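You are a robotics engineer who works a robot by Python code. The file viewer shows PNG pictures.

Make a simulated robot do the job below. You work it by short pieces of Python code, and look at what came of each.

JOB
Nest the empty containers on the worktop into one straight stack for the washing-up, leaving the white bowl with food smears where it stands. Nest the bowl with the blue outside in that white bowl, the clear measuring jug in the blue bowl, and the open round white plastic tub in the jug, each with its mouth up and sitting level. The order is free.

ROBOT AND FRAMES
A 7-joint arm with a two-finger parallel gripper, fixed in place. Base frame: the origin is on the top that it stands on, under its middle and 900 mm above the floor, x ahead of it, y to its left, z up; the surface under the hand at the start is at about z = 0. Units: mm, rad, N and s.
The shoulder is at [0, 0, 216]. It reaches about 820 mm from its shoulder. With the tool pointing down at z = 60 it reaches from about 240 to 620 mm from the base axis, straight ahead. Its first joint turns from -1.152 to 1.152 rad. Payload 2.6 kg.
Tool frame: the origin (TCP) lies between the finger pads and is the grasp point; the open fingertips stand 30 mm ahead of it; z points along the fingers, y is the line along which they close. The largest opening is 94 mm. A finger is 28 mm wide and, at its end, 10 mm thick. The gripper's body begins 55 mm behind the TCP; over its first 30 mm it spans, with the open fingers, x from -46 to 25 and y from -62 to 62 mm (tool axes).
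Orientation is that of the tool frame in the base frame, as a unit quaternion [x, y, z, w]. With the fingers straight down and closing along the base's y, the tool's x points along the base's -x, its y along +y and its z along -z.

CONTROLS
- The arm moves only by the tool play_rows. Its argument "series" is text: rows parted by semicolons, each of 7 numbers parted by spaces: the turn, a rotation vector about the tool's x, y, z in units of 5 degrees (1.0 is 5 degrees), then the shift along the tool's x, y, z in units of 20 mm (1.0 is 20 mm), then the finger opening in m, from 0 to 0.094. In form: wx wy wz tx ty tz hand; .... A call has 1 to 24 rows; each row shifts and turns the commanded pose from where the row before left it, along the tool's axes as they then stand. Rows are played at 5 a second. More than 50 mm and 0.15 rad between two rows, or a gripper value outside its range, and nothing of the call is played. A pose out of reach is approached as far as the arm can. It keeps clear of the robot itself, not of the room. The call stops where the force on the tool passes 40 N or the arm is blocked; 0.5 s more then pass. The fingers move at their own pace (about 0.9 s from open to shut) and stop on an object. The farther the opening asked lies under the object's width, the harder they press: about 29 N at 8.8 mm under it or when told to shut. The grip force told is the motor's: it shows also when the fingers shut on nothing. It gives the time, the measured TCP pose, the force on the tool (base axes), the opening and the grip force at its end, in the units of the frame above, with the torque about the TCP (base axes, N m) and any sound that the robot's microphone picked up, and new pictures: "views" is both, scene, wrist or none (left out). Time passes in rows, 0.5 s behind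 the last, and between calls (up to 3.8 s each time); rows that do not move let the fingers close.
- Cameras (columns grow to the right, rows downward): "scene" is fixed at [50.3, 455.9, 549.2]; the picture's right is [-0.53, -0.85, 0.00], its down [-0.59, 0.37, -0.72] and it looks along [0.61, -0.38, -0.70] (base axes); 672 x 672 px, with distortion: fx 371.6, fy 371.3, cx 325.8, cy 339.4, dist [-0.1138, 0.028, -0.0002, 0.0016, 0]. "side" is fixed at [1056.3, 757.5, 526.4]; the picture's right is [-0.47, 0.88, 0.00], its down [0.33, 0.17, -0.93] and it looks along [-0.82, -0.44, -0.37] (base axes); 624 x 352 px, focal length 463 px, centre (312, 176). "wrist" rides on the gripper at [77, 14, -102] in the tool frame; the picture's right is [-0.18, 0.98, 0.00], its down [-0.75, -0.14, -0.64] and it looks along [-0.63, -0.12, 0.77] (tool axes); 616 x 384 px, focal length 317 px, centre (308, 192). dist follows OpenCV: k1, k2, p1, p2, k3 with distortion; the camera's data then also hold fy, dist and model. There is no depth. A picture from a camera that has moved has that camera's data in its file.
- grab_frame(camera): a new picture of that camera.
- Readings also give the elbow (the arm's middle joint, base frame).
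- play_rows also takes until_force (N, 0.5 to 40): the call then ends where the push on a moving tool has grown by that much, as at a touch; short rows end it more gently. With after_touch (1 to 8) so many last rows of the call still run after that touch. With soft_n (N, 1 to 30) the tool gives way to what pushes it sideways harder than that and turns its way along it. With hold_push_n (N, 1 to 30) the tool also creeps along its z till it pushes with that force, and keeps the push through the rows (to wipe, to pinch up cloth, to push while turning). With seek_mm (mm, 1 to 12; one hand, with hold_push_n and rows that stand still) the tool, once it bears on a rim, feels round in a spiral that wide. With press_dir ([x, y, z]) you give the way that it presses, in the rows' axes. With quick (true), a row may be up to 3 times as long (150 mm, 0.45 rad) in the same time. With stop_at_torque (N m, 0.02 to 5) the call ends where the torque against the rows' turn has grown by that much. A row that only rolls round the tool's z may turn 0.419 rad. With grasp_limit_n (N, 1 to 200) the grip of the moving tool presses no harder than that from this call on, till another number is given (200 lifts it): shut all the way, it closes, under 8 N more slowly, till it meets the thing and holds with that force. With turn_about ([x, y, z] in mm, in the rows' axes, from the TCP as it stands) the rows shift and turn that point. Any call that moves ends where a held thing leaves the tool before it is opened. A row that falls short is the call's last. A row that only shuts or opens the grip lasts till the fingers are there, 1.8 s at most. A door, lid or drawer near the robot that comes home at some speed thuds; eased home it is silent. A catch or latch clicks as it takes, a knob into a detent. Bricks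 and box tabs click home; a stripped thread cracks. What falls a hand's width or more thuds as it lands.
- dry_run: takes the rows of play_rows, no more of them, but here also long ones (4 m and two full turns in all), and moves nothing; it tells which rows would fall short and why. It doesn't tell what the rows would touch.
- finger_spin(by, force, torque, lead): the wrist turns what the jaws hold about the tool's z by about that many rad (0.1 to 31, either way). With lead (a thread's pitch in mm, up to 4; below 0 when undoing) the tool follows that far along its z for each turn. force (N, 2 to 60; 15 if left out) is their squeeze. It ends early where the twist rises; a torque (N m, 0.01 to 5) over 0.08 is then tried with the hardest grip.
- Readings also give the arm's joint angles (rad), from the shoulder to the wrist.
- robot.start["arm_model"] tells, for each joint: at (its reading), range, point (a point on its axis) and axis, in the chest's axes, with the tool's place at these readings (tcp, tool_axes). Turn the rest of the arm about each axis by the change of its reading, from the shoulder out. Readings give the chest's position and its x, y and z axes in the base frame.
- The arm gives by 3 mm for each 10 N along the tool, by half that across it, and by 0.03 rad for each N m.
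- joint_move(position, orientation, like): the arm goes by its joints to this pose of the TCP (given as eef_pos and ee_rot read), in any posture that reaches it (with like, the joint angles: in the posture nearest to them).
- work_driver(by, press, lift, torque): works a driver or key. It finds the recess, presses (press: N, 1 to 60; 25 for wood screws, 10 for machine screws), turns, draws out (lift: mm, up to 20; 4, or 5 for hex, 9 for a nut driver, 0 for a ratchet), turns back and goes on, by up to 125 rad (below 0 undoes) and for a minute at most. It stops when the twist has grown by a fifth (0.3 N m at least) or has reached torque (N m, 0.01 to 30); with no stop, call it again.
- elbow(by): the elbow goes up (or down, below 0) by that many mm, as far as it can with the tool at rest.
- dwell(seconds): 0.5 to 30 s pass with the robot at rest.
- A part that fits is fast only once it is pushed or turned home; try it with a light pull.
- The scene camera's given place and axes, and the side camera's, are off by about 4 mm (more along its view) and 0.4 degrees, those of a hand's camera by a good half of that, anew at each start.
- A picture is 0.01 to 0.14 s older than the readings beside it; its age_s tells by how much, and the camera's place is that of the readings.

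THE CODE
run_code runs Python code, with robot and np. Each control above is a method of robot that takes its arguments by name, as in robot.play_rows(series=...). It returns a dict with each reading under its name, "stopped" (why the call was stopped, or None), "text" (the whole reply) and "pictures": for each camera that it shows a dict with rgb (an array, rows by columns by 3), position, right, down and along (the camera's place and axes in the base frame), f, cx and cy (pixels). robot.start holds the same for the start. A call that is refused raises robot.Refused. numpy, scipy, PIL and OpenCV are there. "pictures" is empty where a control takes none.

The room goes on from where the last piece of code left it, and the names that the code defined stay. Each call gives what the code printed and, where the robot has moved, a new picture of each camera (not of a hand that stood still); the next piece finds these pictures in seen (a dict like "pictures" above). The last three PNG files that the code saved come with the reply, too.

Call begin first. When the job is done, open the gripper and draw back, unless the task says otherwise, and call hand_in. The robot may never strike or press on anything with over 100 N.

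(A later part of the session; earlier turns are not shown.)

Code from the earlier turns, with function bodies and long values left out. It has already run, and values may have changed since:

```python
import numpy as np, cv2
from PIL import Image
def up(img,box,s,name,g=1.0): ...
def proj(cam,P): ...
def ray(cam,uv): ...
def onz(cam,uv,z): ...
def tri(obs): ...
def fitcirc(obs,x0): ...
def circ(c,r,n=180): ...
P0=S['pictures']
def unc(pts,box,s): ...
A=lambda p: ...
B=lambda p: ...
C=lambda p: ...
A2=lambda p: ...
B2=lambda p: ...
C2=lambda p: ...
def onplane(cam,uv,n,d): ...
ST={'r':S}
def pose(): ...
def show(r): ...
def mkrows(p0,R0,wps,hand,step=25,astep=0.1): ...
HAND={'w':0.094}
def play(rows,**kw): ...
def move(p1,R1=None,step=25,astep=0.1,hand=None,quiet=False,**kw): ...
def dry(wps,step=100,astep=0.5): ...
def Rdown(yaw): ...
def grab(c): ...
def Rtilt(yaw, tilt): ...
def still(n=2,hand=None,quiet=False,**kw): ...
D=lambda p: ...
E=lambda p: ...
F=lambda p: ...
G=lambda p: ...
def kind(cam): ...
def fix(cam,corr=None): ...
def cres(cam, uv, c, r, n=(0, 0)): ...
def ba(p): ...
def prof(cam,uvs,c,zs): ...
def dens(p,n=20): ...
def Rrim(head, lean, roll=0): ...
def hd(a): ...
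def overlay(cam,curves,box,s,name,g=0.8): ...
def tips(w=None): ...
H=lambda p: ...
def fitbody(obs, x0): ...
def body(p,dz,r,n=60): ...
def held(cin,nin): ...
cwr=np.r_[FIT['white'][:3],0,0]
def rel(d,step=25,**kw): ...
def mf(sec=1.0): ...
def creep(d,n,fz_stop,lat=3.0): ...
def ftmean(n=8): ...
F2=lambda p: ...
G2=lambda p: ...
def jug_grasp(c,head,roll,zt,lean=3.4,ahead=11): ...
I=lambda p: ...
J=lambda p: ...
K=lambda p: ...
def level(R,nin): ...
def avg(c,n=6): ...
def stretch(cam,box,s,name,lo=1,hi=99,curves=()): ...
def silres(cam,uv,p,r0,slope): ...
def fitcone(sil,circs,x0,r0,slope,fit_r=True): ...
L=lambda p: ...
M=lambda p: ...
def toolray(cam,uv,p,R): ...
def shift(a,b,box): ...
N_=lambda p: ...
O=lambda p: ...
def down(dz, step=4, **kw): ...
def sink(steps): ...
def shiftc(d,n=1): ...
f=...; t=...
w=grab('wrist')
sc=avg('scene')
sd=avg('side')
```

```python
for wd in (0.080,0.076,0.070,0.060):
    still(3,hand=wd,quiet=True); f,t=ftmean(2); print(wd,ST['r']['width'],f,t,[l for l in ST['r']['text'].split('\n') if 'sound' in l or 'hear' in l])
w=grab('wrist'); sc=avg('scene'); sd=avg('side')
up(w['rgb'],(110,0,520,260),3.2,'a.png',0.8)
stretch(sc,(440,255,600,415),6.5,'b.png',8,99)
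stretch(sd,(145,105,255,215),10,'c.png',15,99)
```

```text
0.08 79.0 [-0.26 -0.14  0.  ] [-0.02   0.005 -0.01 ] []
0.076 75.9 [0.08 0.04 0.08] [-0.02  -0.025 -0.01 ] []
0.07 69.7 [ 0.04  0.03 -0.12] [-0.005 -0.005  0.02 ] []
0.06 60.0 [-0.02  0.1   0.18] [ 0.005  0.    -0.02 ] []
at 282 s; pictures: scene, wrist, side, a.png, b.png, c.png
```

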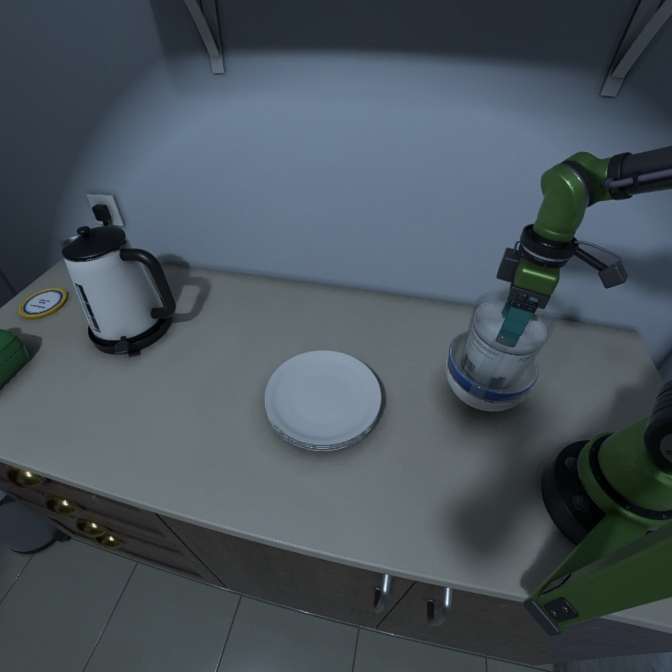

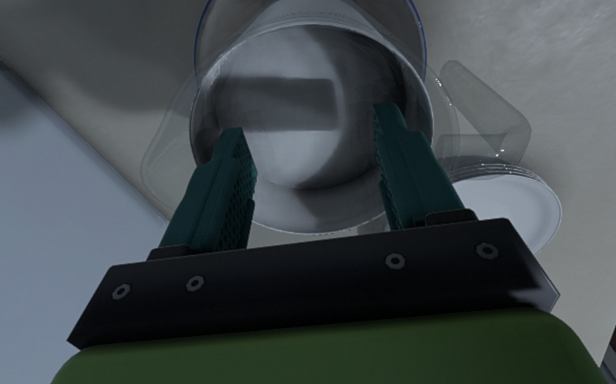

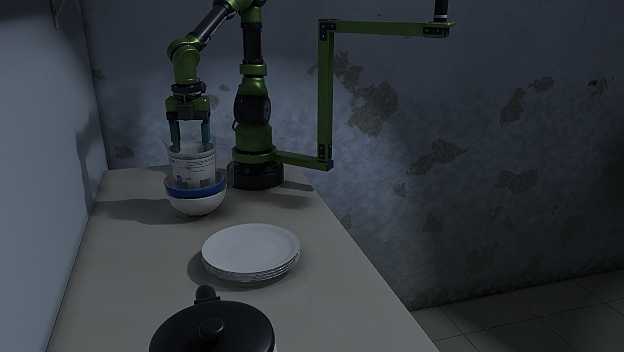

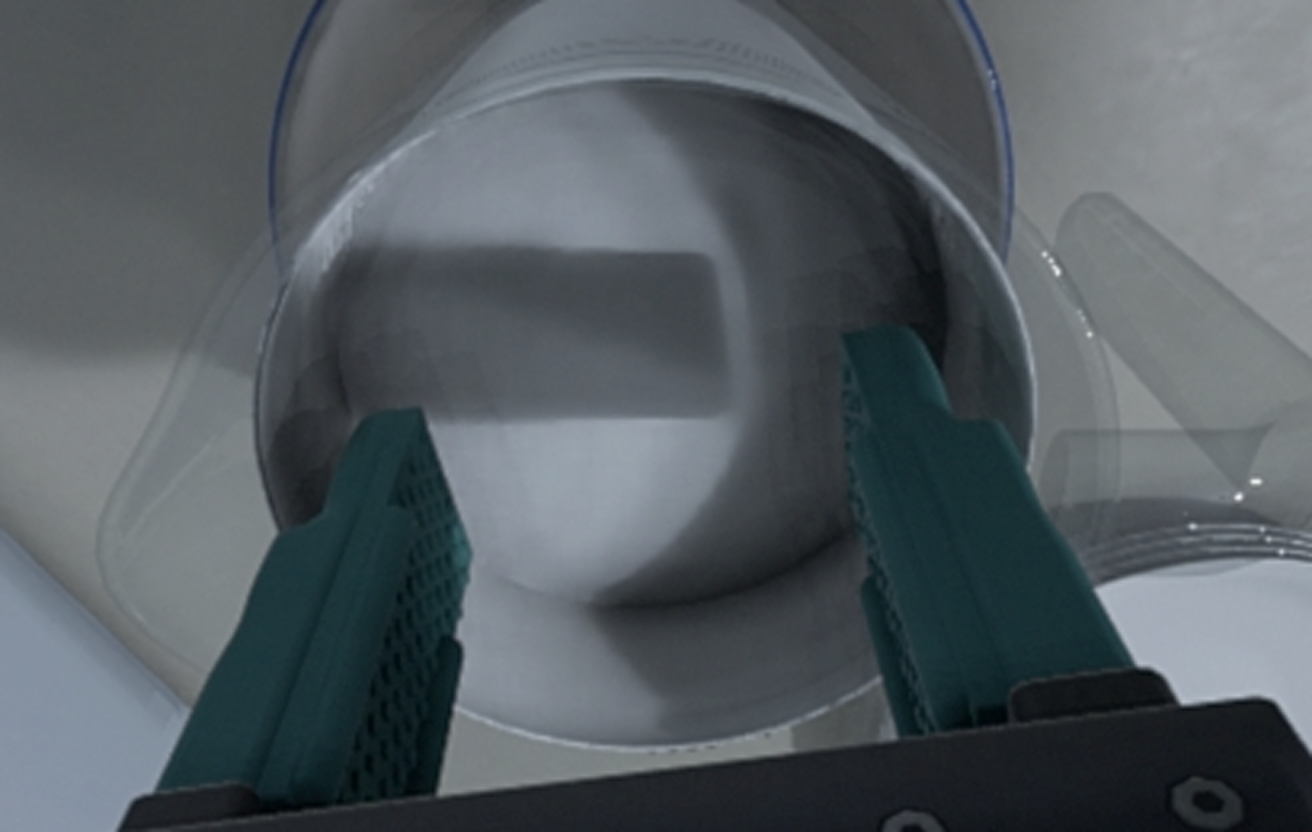

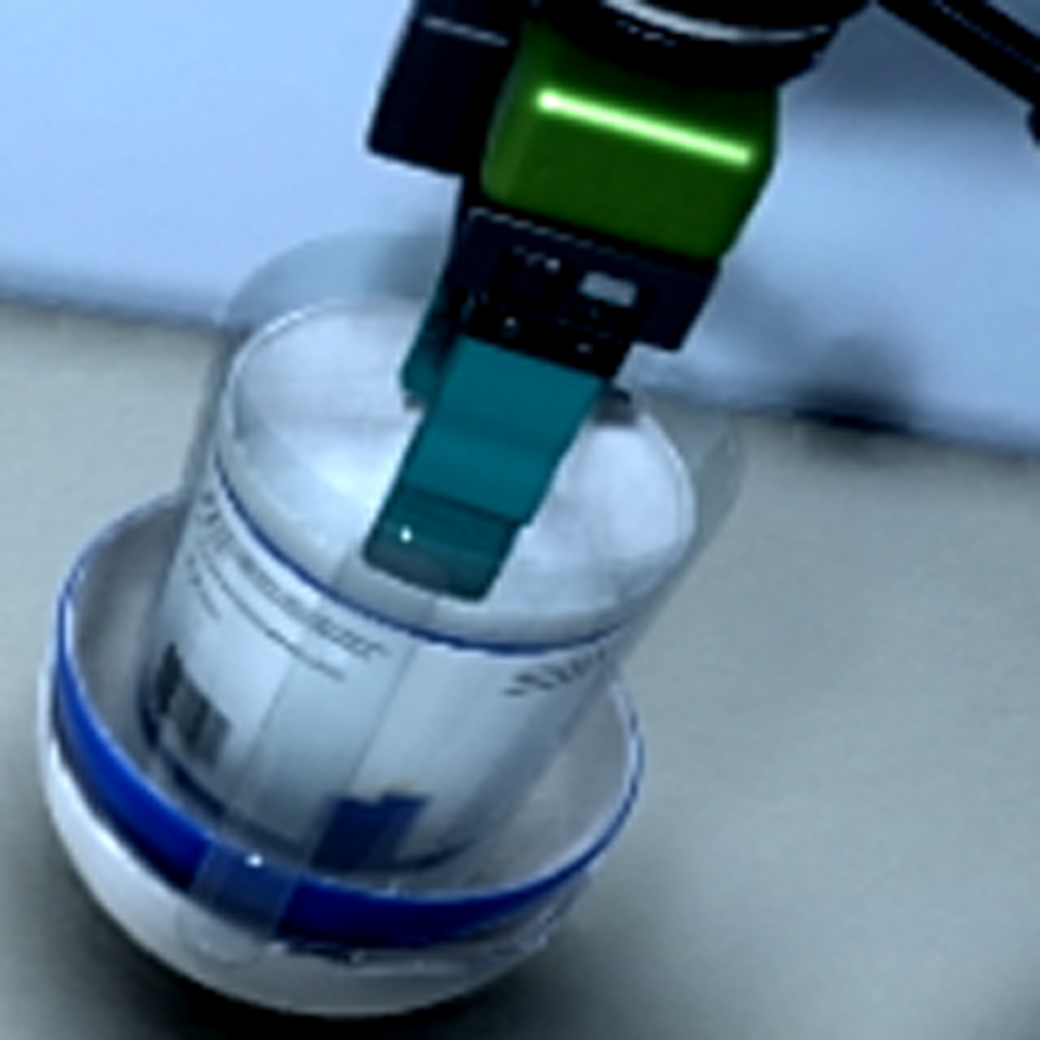

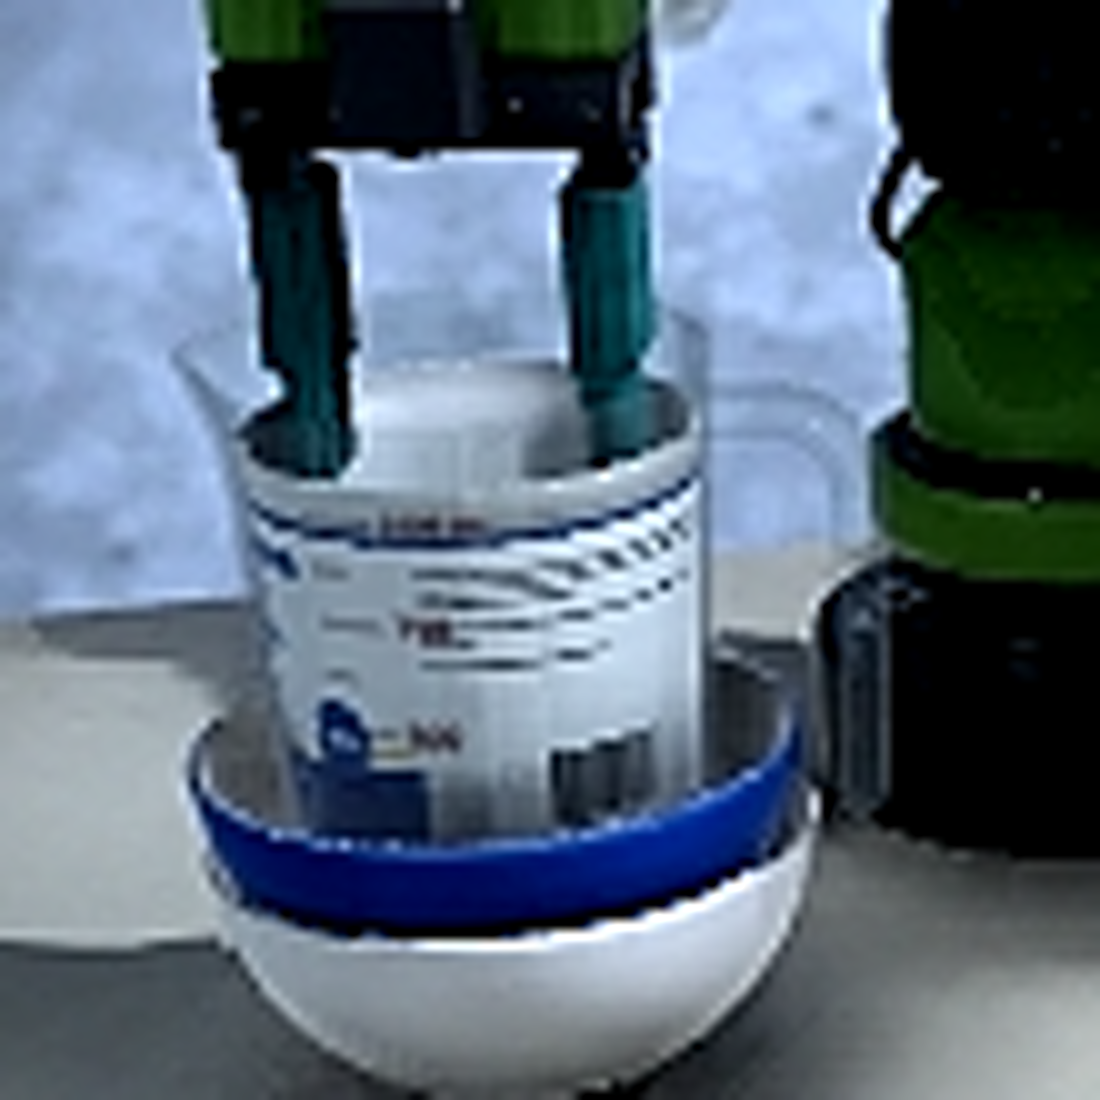

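```python
p,R=pose()
move(p+[0,0,70],R,step=7,until_force=3)
move([245,-10,310],R,step=12); still(2,hand=0.094,quiet=True); still(2)
WF=grab('wrist')
move([300,150,350],Rdown(10),step=20,quiet=True); move([260,290,360],Rdown(0),step=20)
r=robot.dwell(seconds=5); ST['r']=r; show(r)
sc=avg('scene'); sd=avg('side')
up(WF['rgb'],(150,0,480,260),4,'a.png',0.8)
stretch(sc,(435,275,575,420),7,'b.png',5,99.5)
stretch(sd,(150,120,250,222),10,'c.png',5,99.5)
```

```text
{'t': 284.9, 'eef_pos': [250.5, -3.3, 261.9], 'ee_rot': [-0.272, 0.962, 0.001, 0.007], 'force': [0.3, -0.3, -0.3], 'ft_torque': [-0.01, -0.05, -0.02], 'width': 60.0, 'gripper_force': 0.0, 'stopped': None} [-0.241, -0.281, -0.213, 2.126, -0.501, 1.518, -0.942]
   ["joints allow a turn about the tool's z of: [4.189, -2.269]"]
{'t': 286.3, 'eef_pos': [244.9, -11.1, 310.3], 'ee_rot': [-0.272, 0.962, 0.001, 0.007], 'force': [0.3, 0.4, 0.3], 'ft_torque': [0.0, 0.01, 0.0], 'width': 60.0, 'gripper_force': 0.1, 'stopped': None} [-0.234, -0.323, -0.215, 2.002, -0.597, 1.731, -1.045]
   ["joints allow a turn about the tool's z of: [4.538, -2.269]"]
{'t': 287.7, 'eef_pos': [244.9, -11.0, 310.2], 'ee_rot': [-0.272, 0.962, 0.001, 0.007], 'force': [0.1, 0.9, -0.7], 'ft_torque': [-0.01, -0.03, -0.04], 'width': 93.9, 'gripper_force': 0.0, 'stopped': None} [-0.234, -0.323, -0.215, 2.004, -0.597, 1.731, -1.045]
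   ['mean force: [-0.04, 0.35, -0.28]', "joints allow a turn about the tool's z of: [4.538, -2.269]"]
{'t': 292.0, 'eef_pos': [259.1, 288.8, 359.7], 'ee_rot': [-0.001, 1.0, 0.001, -0.001], 'force': [0.3, 0.1, 0.1], 'ft_torque': [0.0, 0.01, 0.0], 'width': 93.9, 'gripper_force': 0.1, 'stopped': None} [-0.592, 0.178, 0.297, 1.349, -0.703, 1.984, 0.227]
   ["joints allow a turn about the tool's z of: [2.793, -3.316]"]
{'t': 297.0, 'eef_pos': [259.1, 288.4, 359.7], 'ee_rot': [-0.002, 1.0, 0.002, -0.001], 'force': [-0.4, 0.7, 0.0], 'ft_torque': [0.04, -0.01, -0.02], 'width': 93.9, 'gripper_force': 0.1, 'stopped': None} [-0.59, 0.176, 0.297, 1.351, -0.7, 1.981, 0.225]
   ['mean force: [0.05, -0.06, -0.01]']
at 297 s; pictures: scene, wrist, side, a.png, b.png, c.png
```

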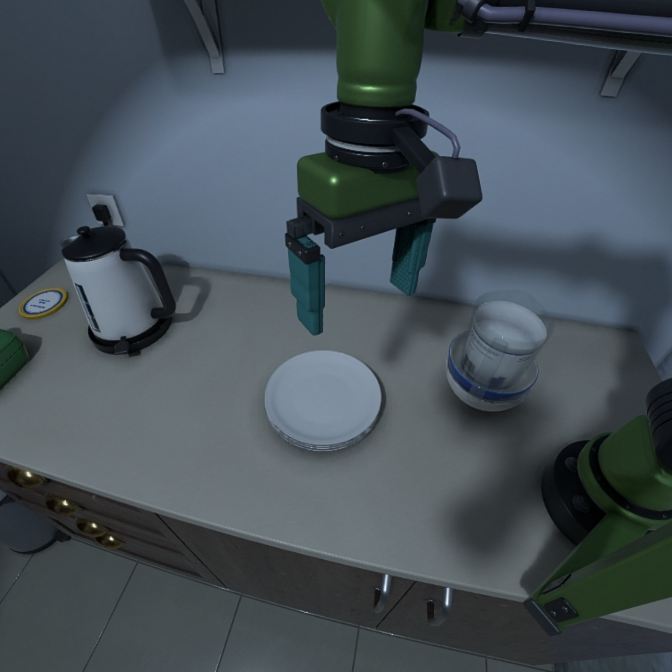

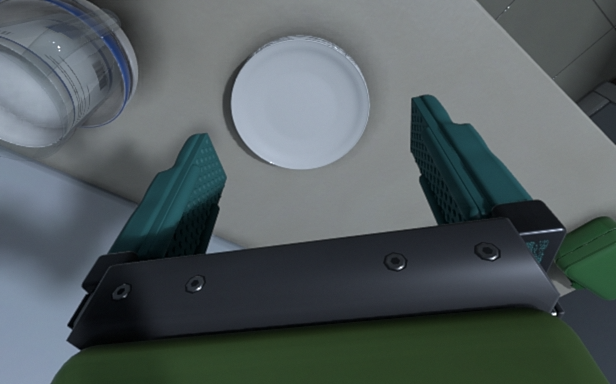

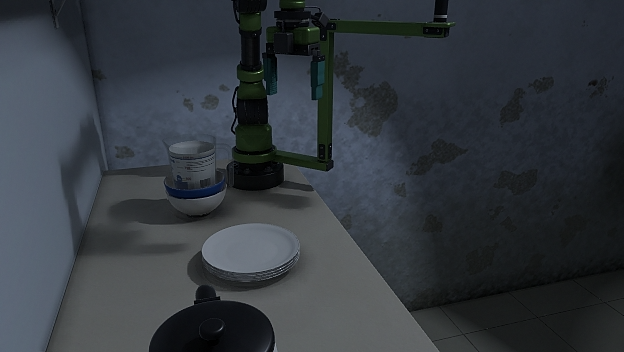

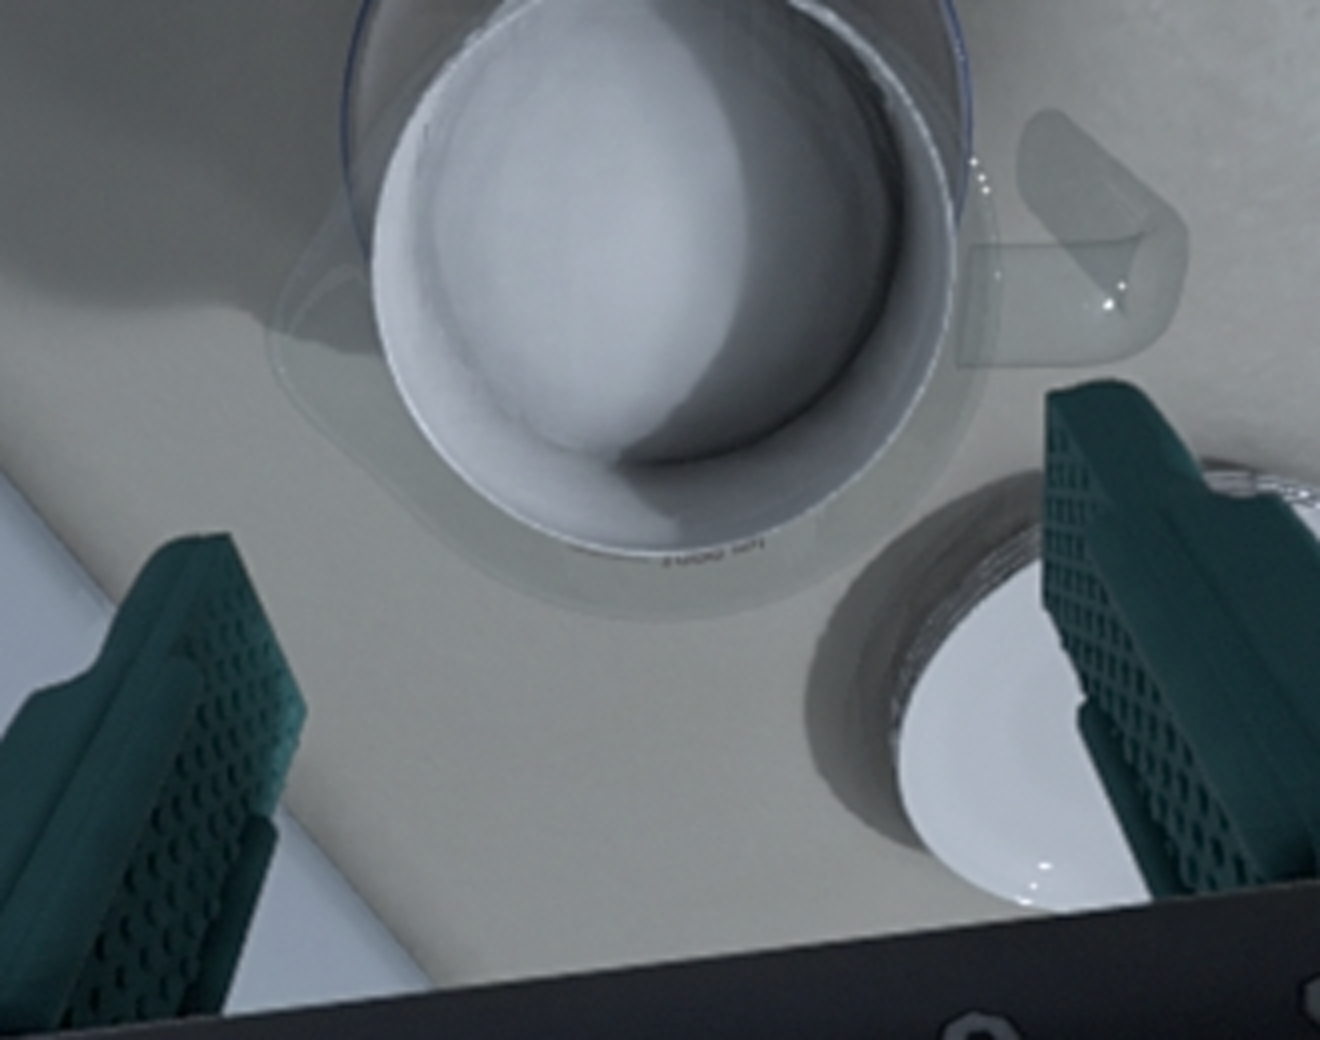

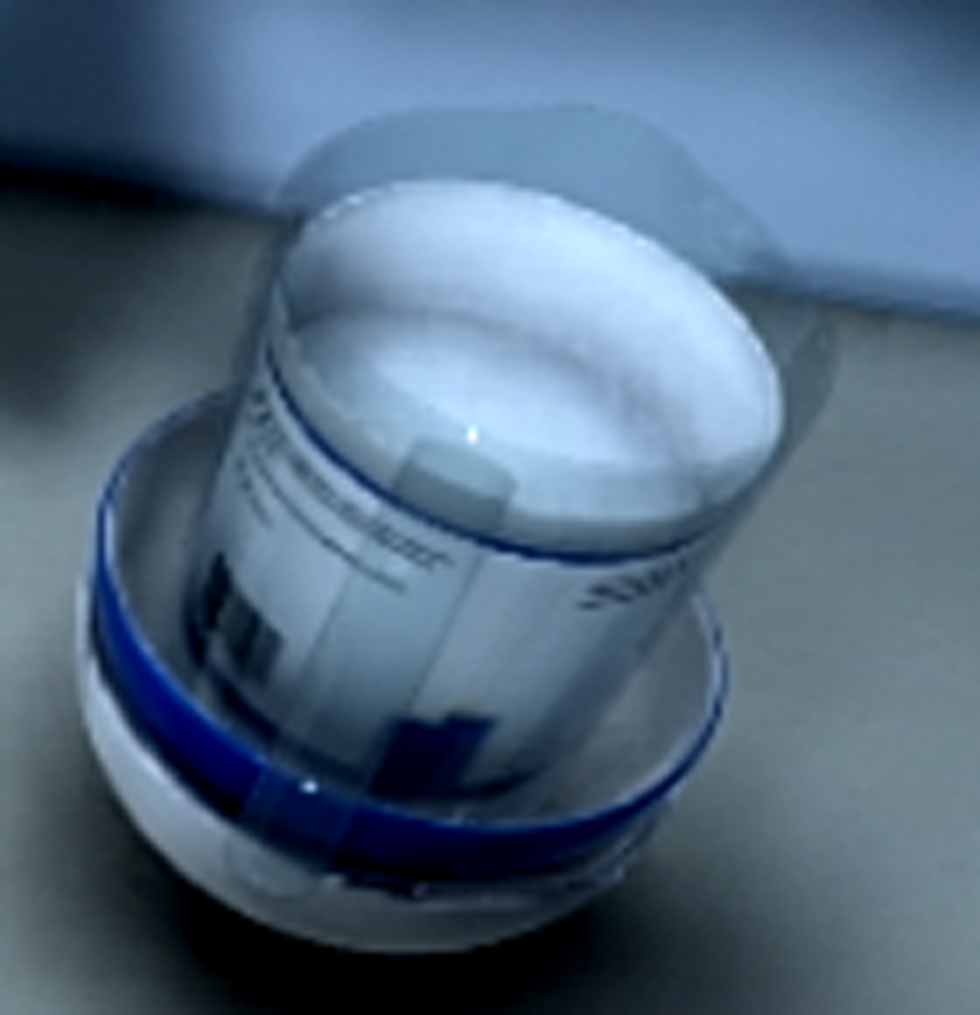

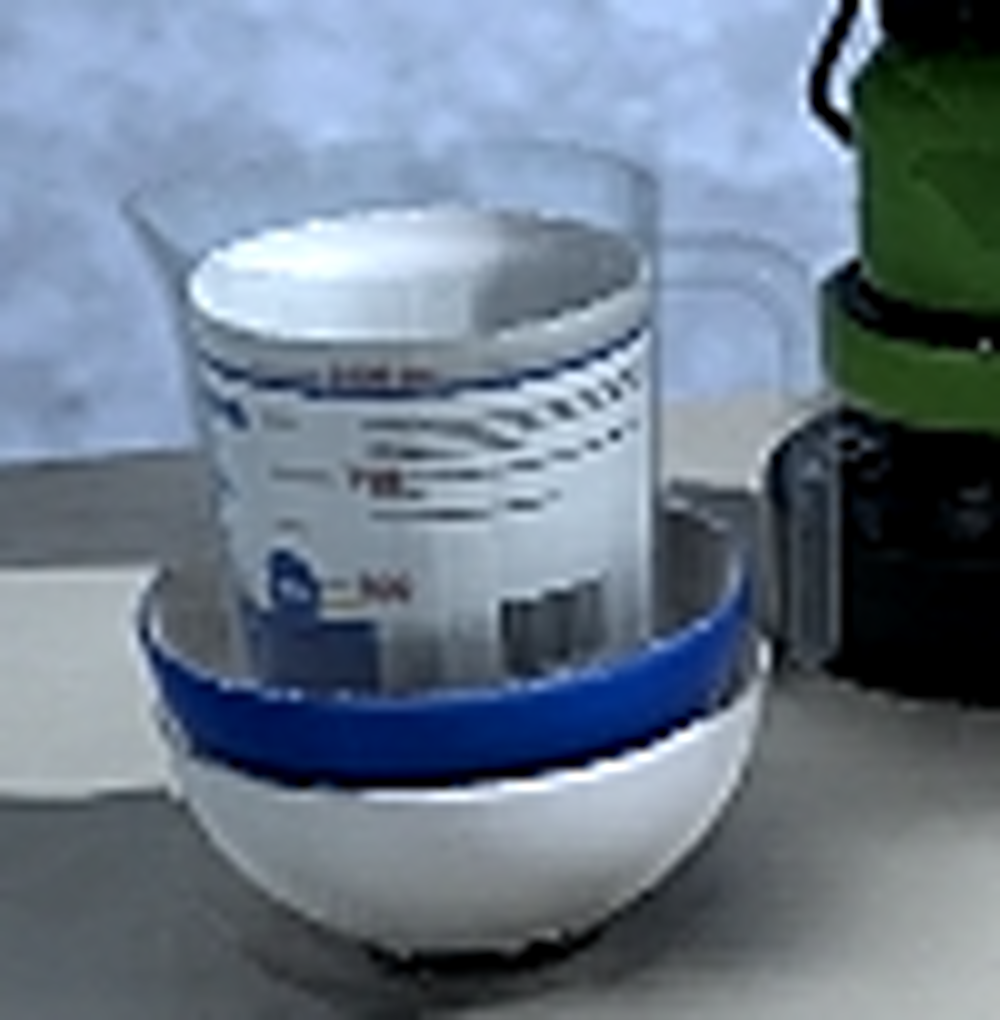

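```python
Q=lambda p:unc(p,(435,275),7); U=lambda p:unc(p,(150,120),10)
print('tub'); pt_=fitbody([(WF,D([(373,270),(395,150),(470,40),(530,3),(810,5),(890,80),(950,250),(920,390),(820,505),(660,555),(520,520),(420,420)]),0,54),
 (sc,Q([(280,275),(330,210),(430,182),(560,200),(680,265),(760,350),(778,420),(720,500),(600,522)]),0,54),(sd,U([(192,290),(280,230),(430,207),(580,220),(645,265),(560,320),(400,345),(260,333)]),0,54)],[251,-6,174,0,0])
print('jug'); pj_=fitcone([(sc,Q([(262,250),(232,375),(190,530),(770,480),(700,580)])),(sd,U([(187,360),(205,460),(222,560),(661,220),(663,350),(666,500),(666,600)]))],
 [(sc,Q([(283,192),(345,130),(430,107),(472,433),(640,471),(740,460),(835,370)]),0,59.3),(sd,U([(380,145),(550,140),(640,165)]),0,59.3),(WF,D([(985,188),(998,275),(960,430),(850,560),(660,620),(500,580)]),0,59.3)],np.array([251,-6,193,0,0]),59.5,0.062)
print('blue'); pb_=fitbody([(sc,Q([(106,520),(140,445),(215,398),(130,620),(200,715),(310,786),(480,823),(620,800),(700,730),(722,670),(700,600)]),0,73.4),(sd,U([(145,625),(200,672),(350,700),(520,688),(660,640),(740,575),(700,520)]),0,73.4),(WF,D([(368,10),(348,120),(360,215),(945,10),(966,110),(958,210)]),0,73.4)],[251,-6,93,0,0])
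overlay(sc,[body(cwr,0,73.4)],(435,275,575,420),7,'a.png') if False else None
s0=P0['scene']
for nm,box in [('kettle',(55,215,180,335)),('plates',(322,360,390,450)),('lid',(15,285,70,322)),('green box',(0,325,32,385)),('white bowl base',(450,385,520,415))]:
    print(nm,np.round(shift(s0,sc,box)[0],2))
print('white bowl base, side',np.round(shift(P0['side'],sd,(168,203,224,222))[0],2))
Image.fromarray(np.hstack([s0['rgb'],sc['rgb'].astype(np.uint8)])).save('a.png')
```

```text
tub
centre [250.6  -6.7 174.4] tilt deg xy [-1.3  0.2] rms 0.42
jug
rim centre [251.4  -7.  191.9] tilt deg [-0.4  0.1] dr -0.1 rms 0.41 144 below [252.4  -7.1  47.9]
blue
centre [252.7  -6.3  92.8] tilt deg xy [ 0.6 -0.6] rms 0.59
kettle [ 0.57 -0.14]
plates [ 0.02 -0.08]
lid [ 0.1  -0.05]
green box [0.02 0.02]
white bowl base [ 0.43 -0.56]
white bowl base, side [-0.13  0.06]
at 297 s; pictures: a.png
```

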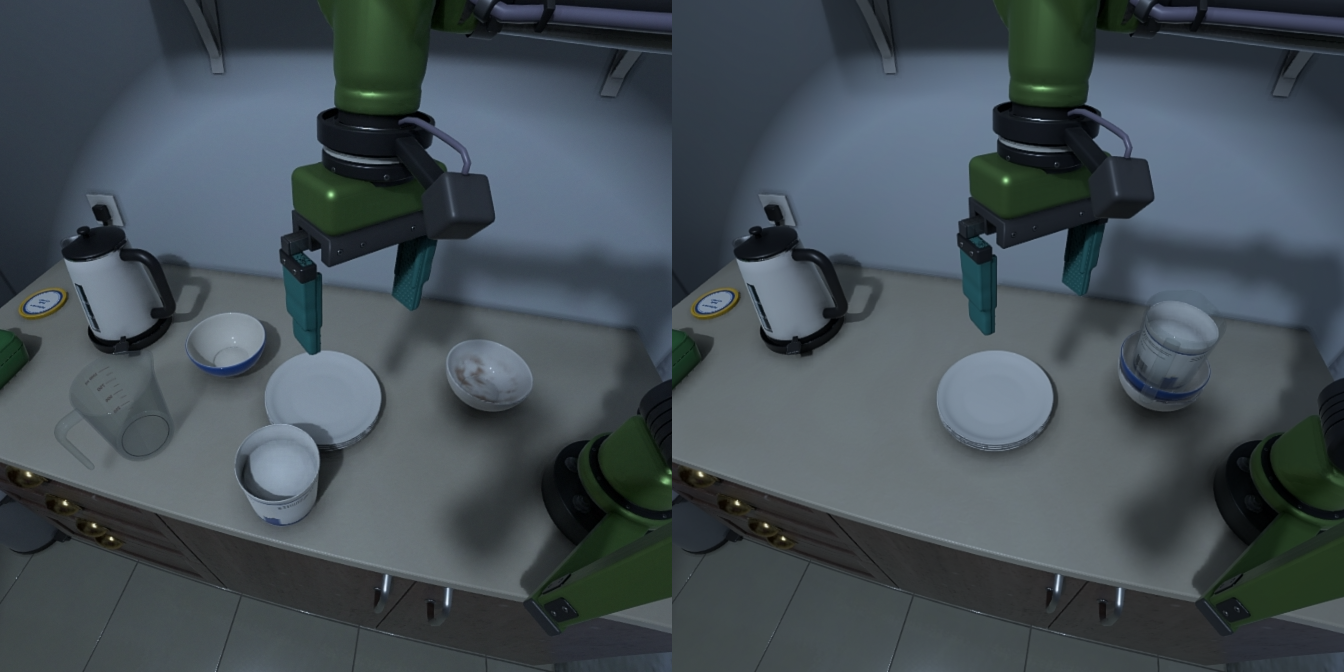

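Request:
hand_in()

```text
Handed in.
```

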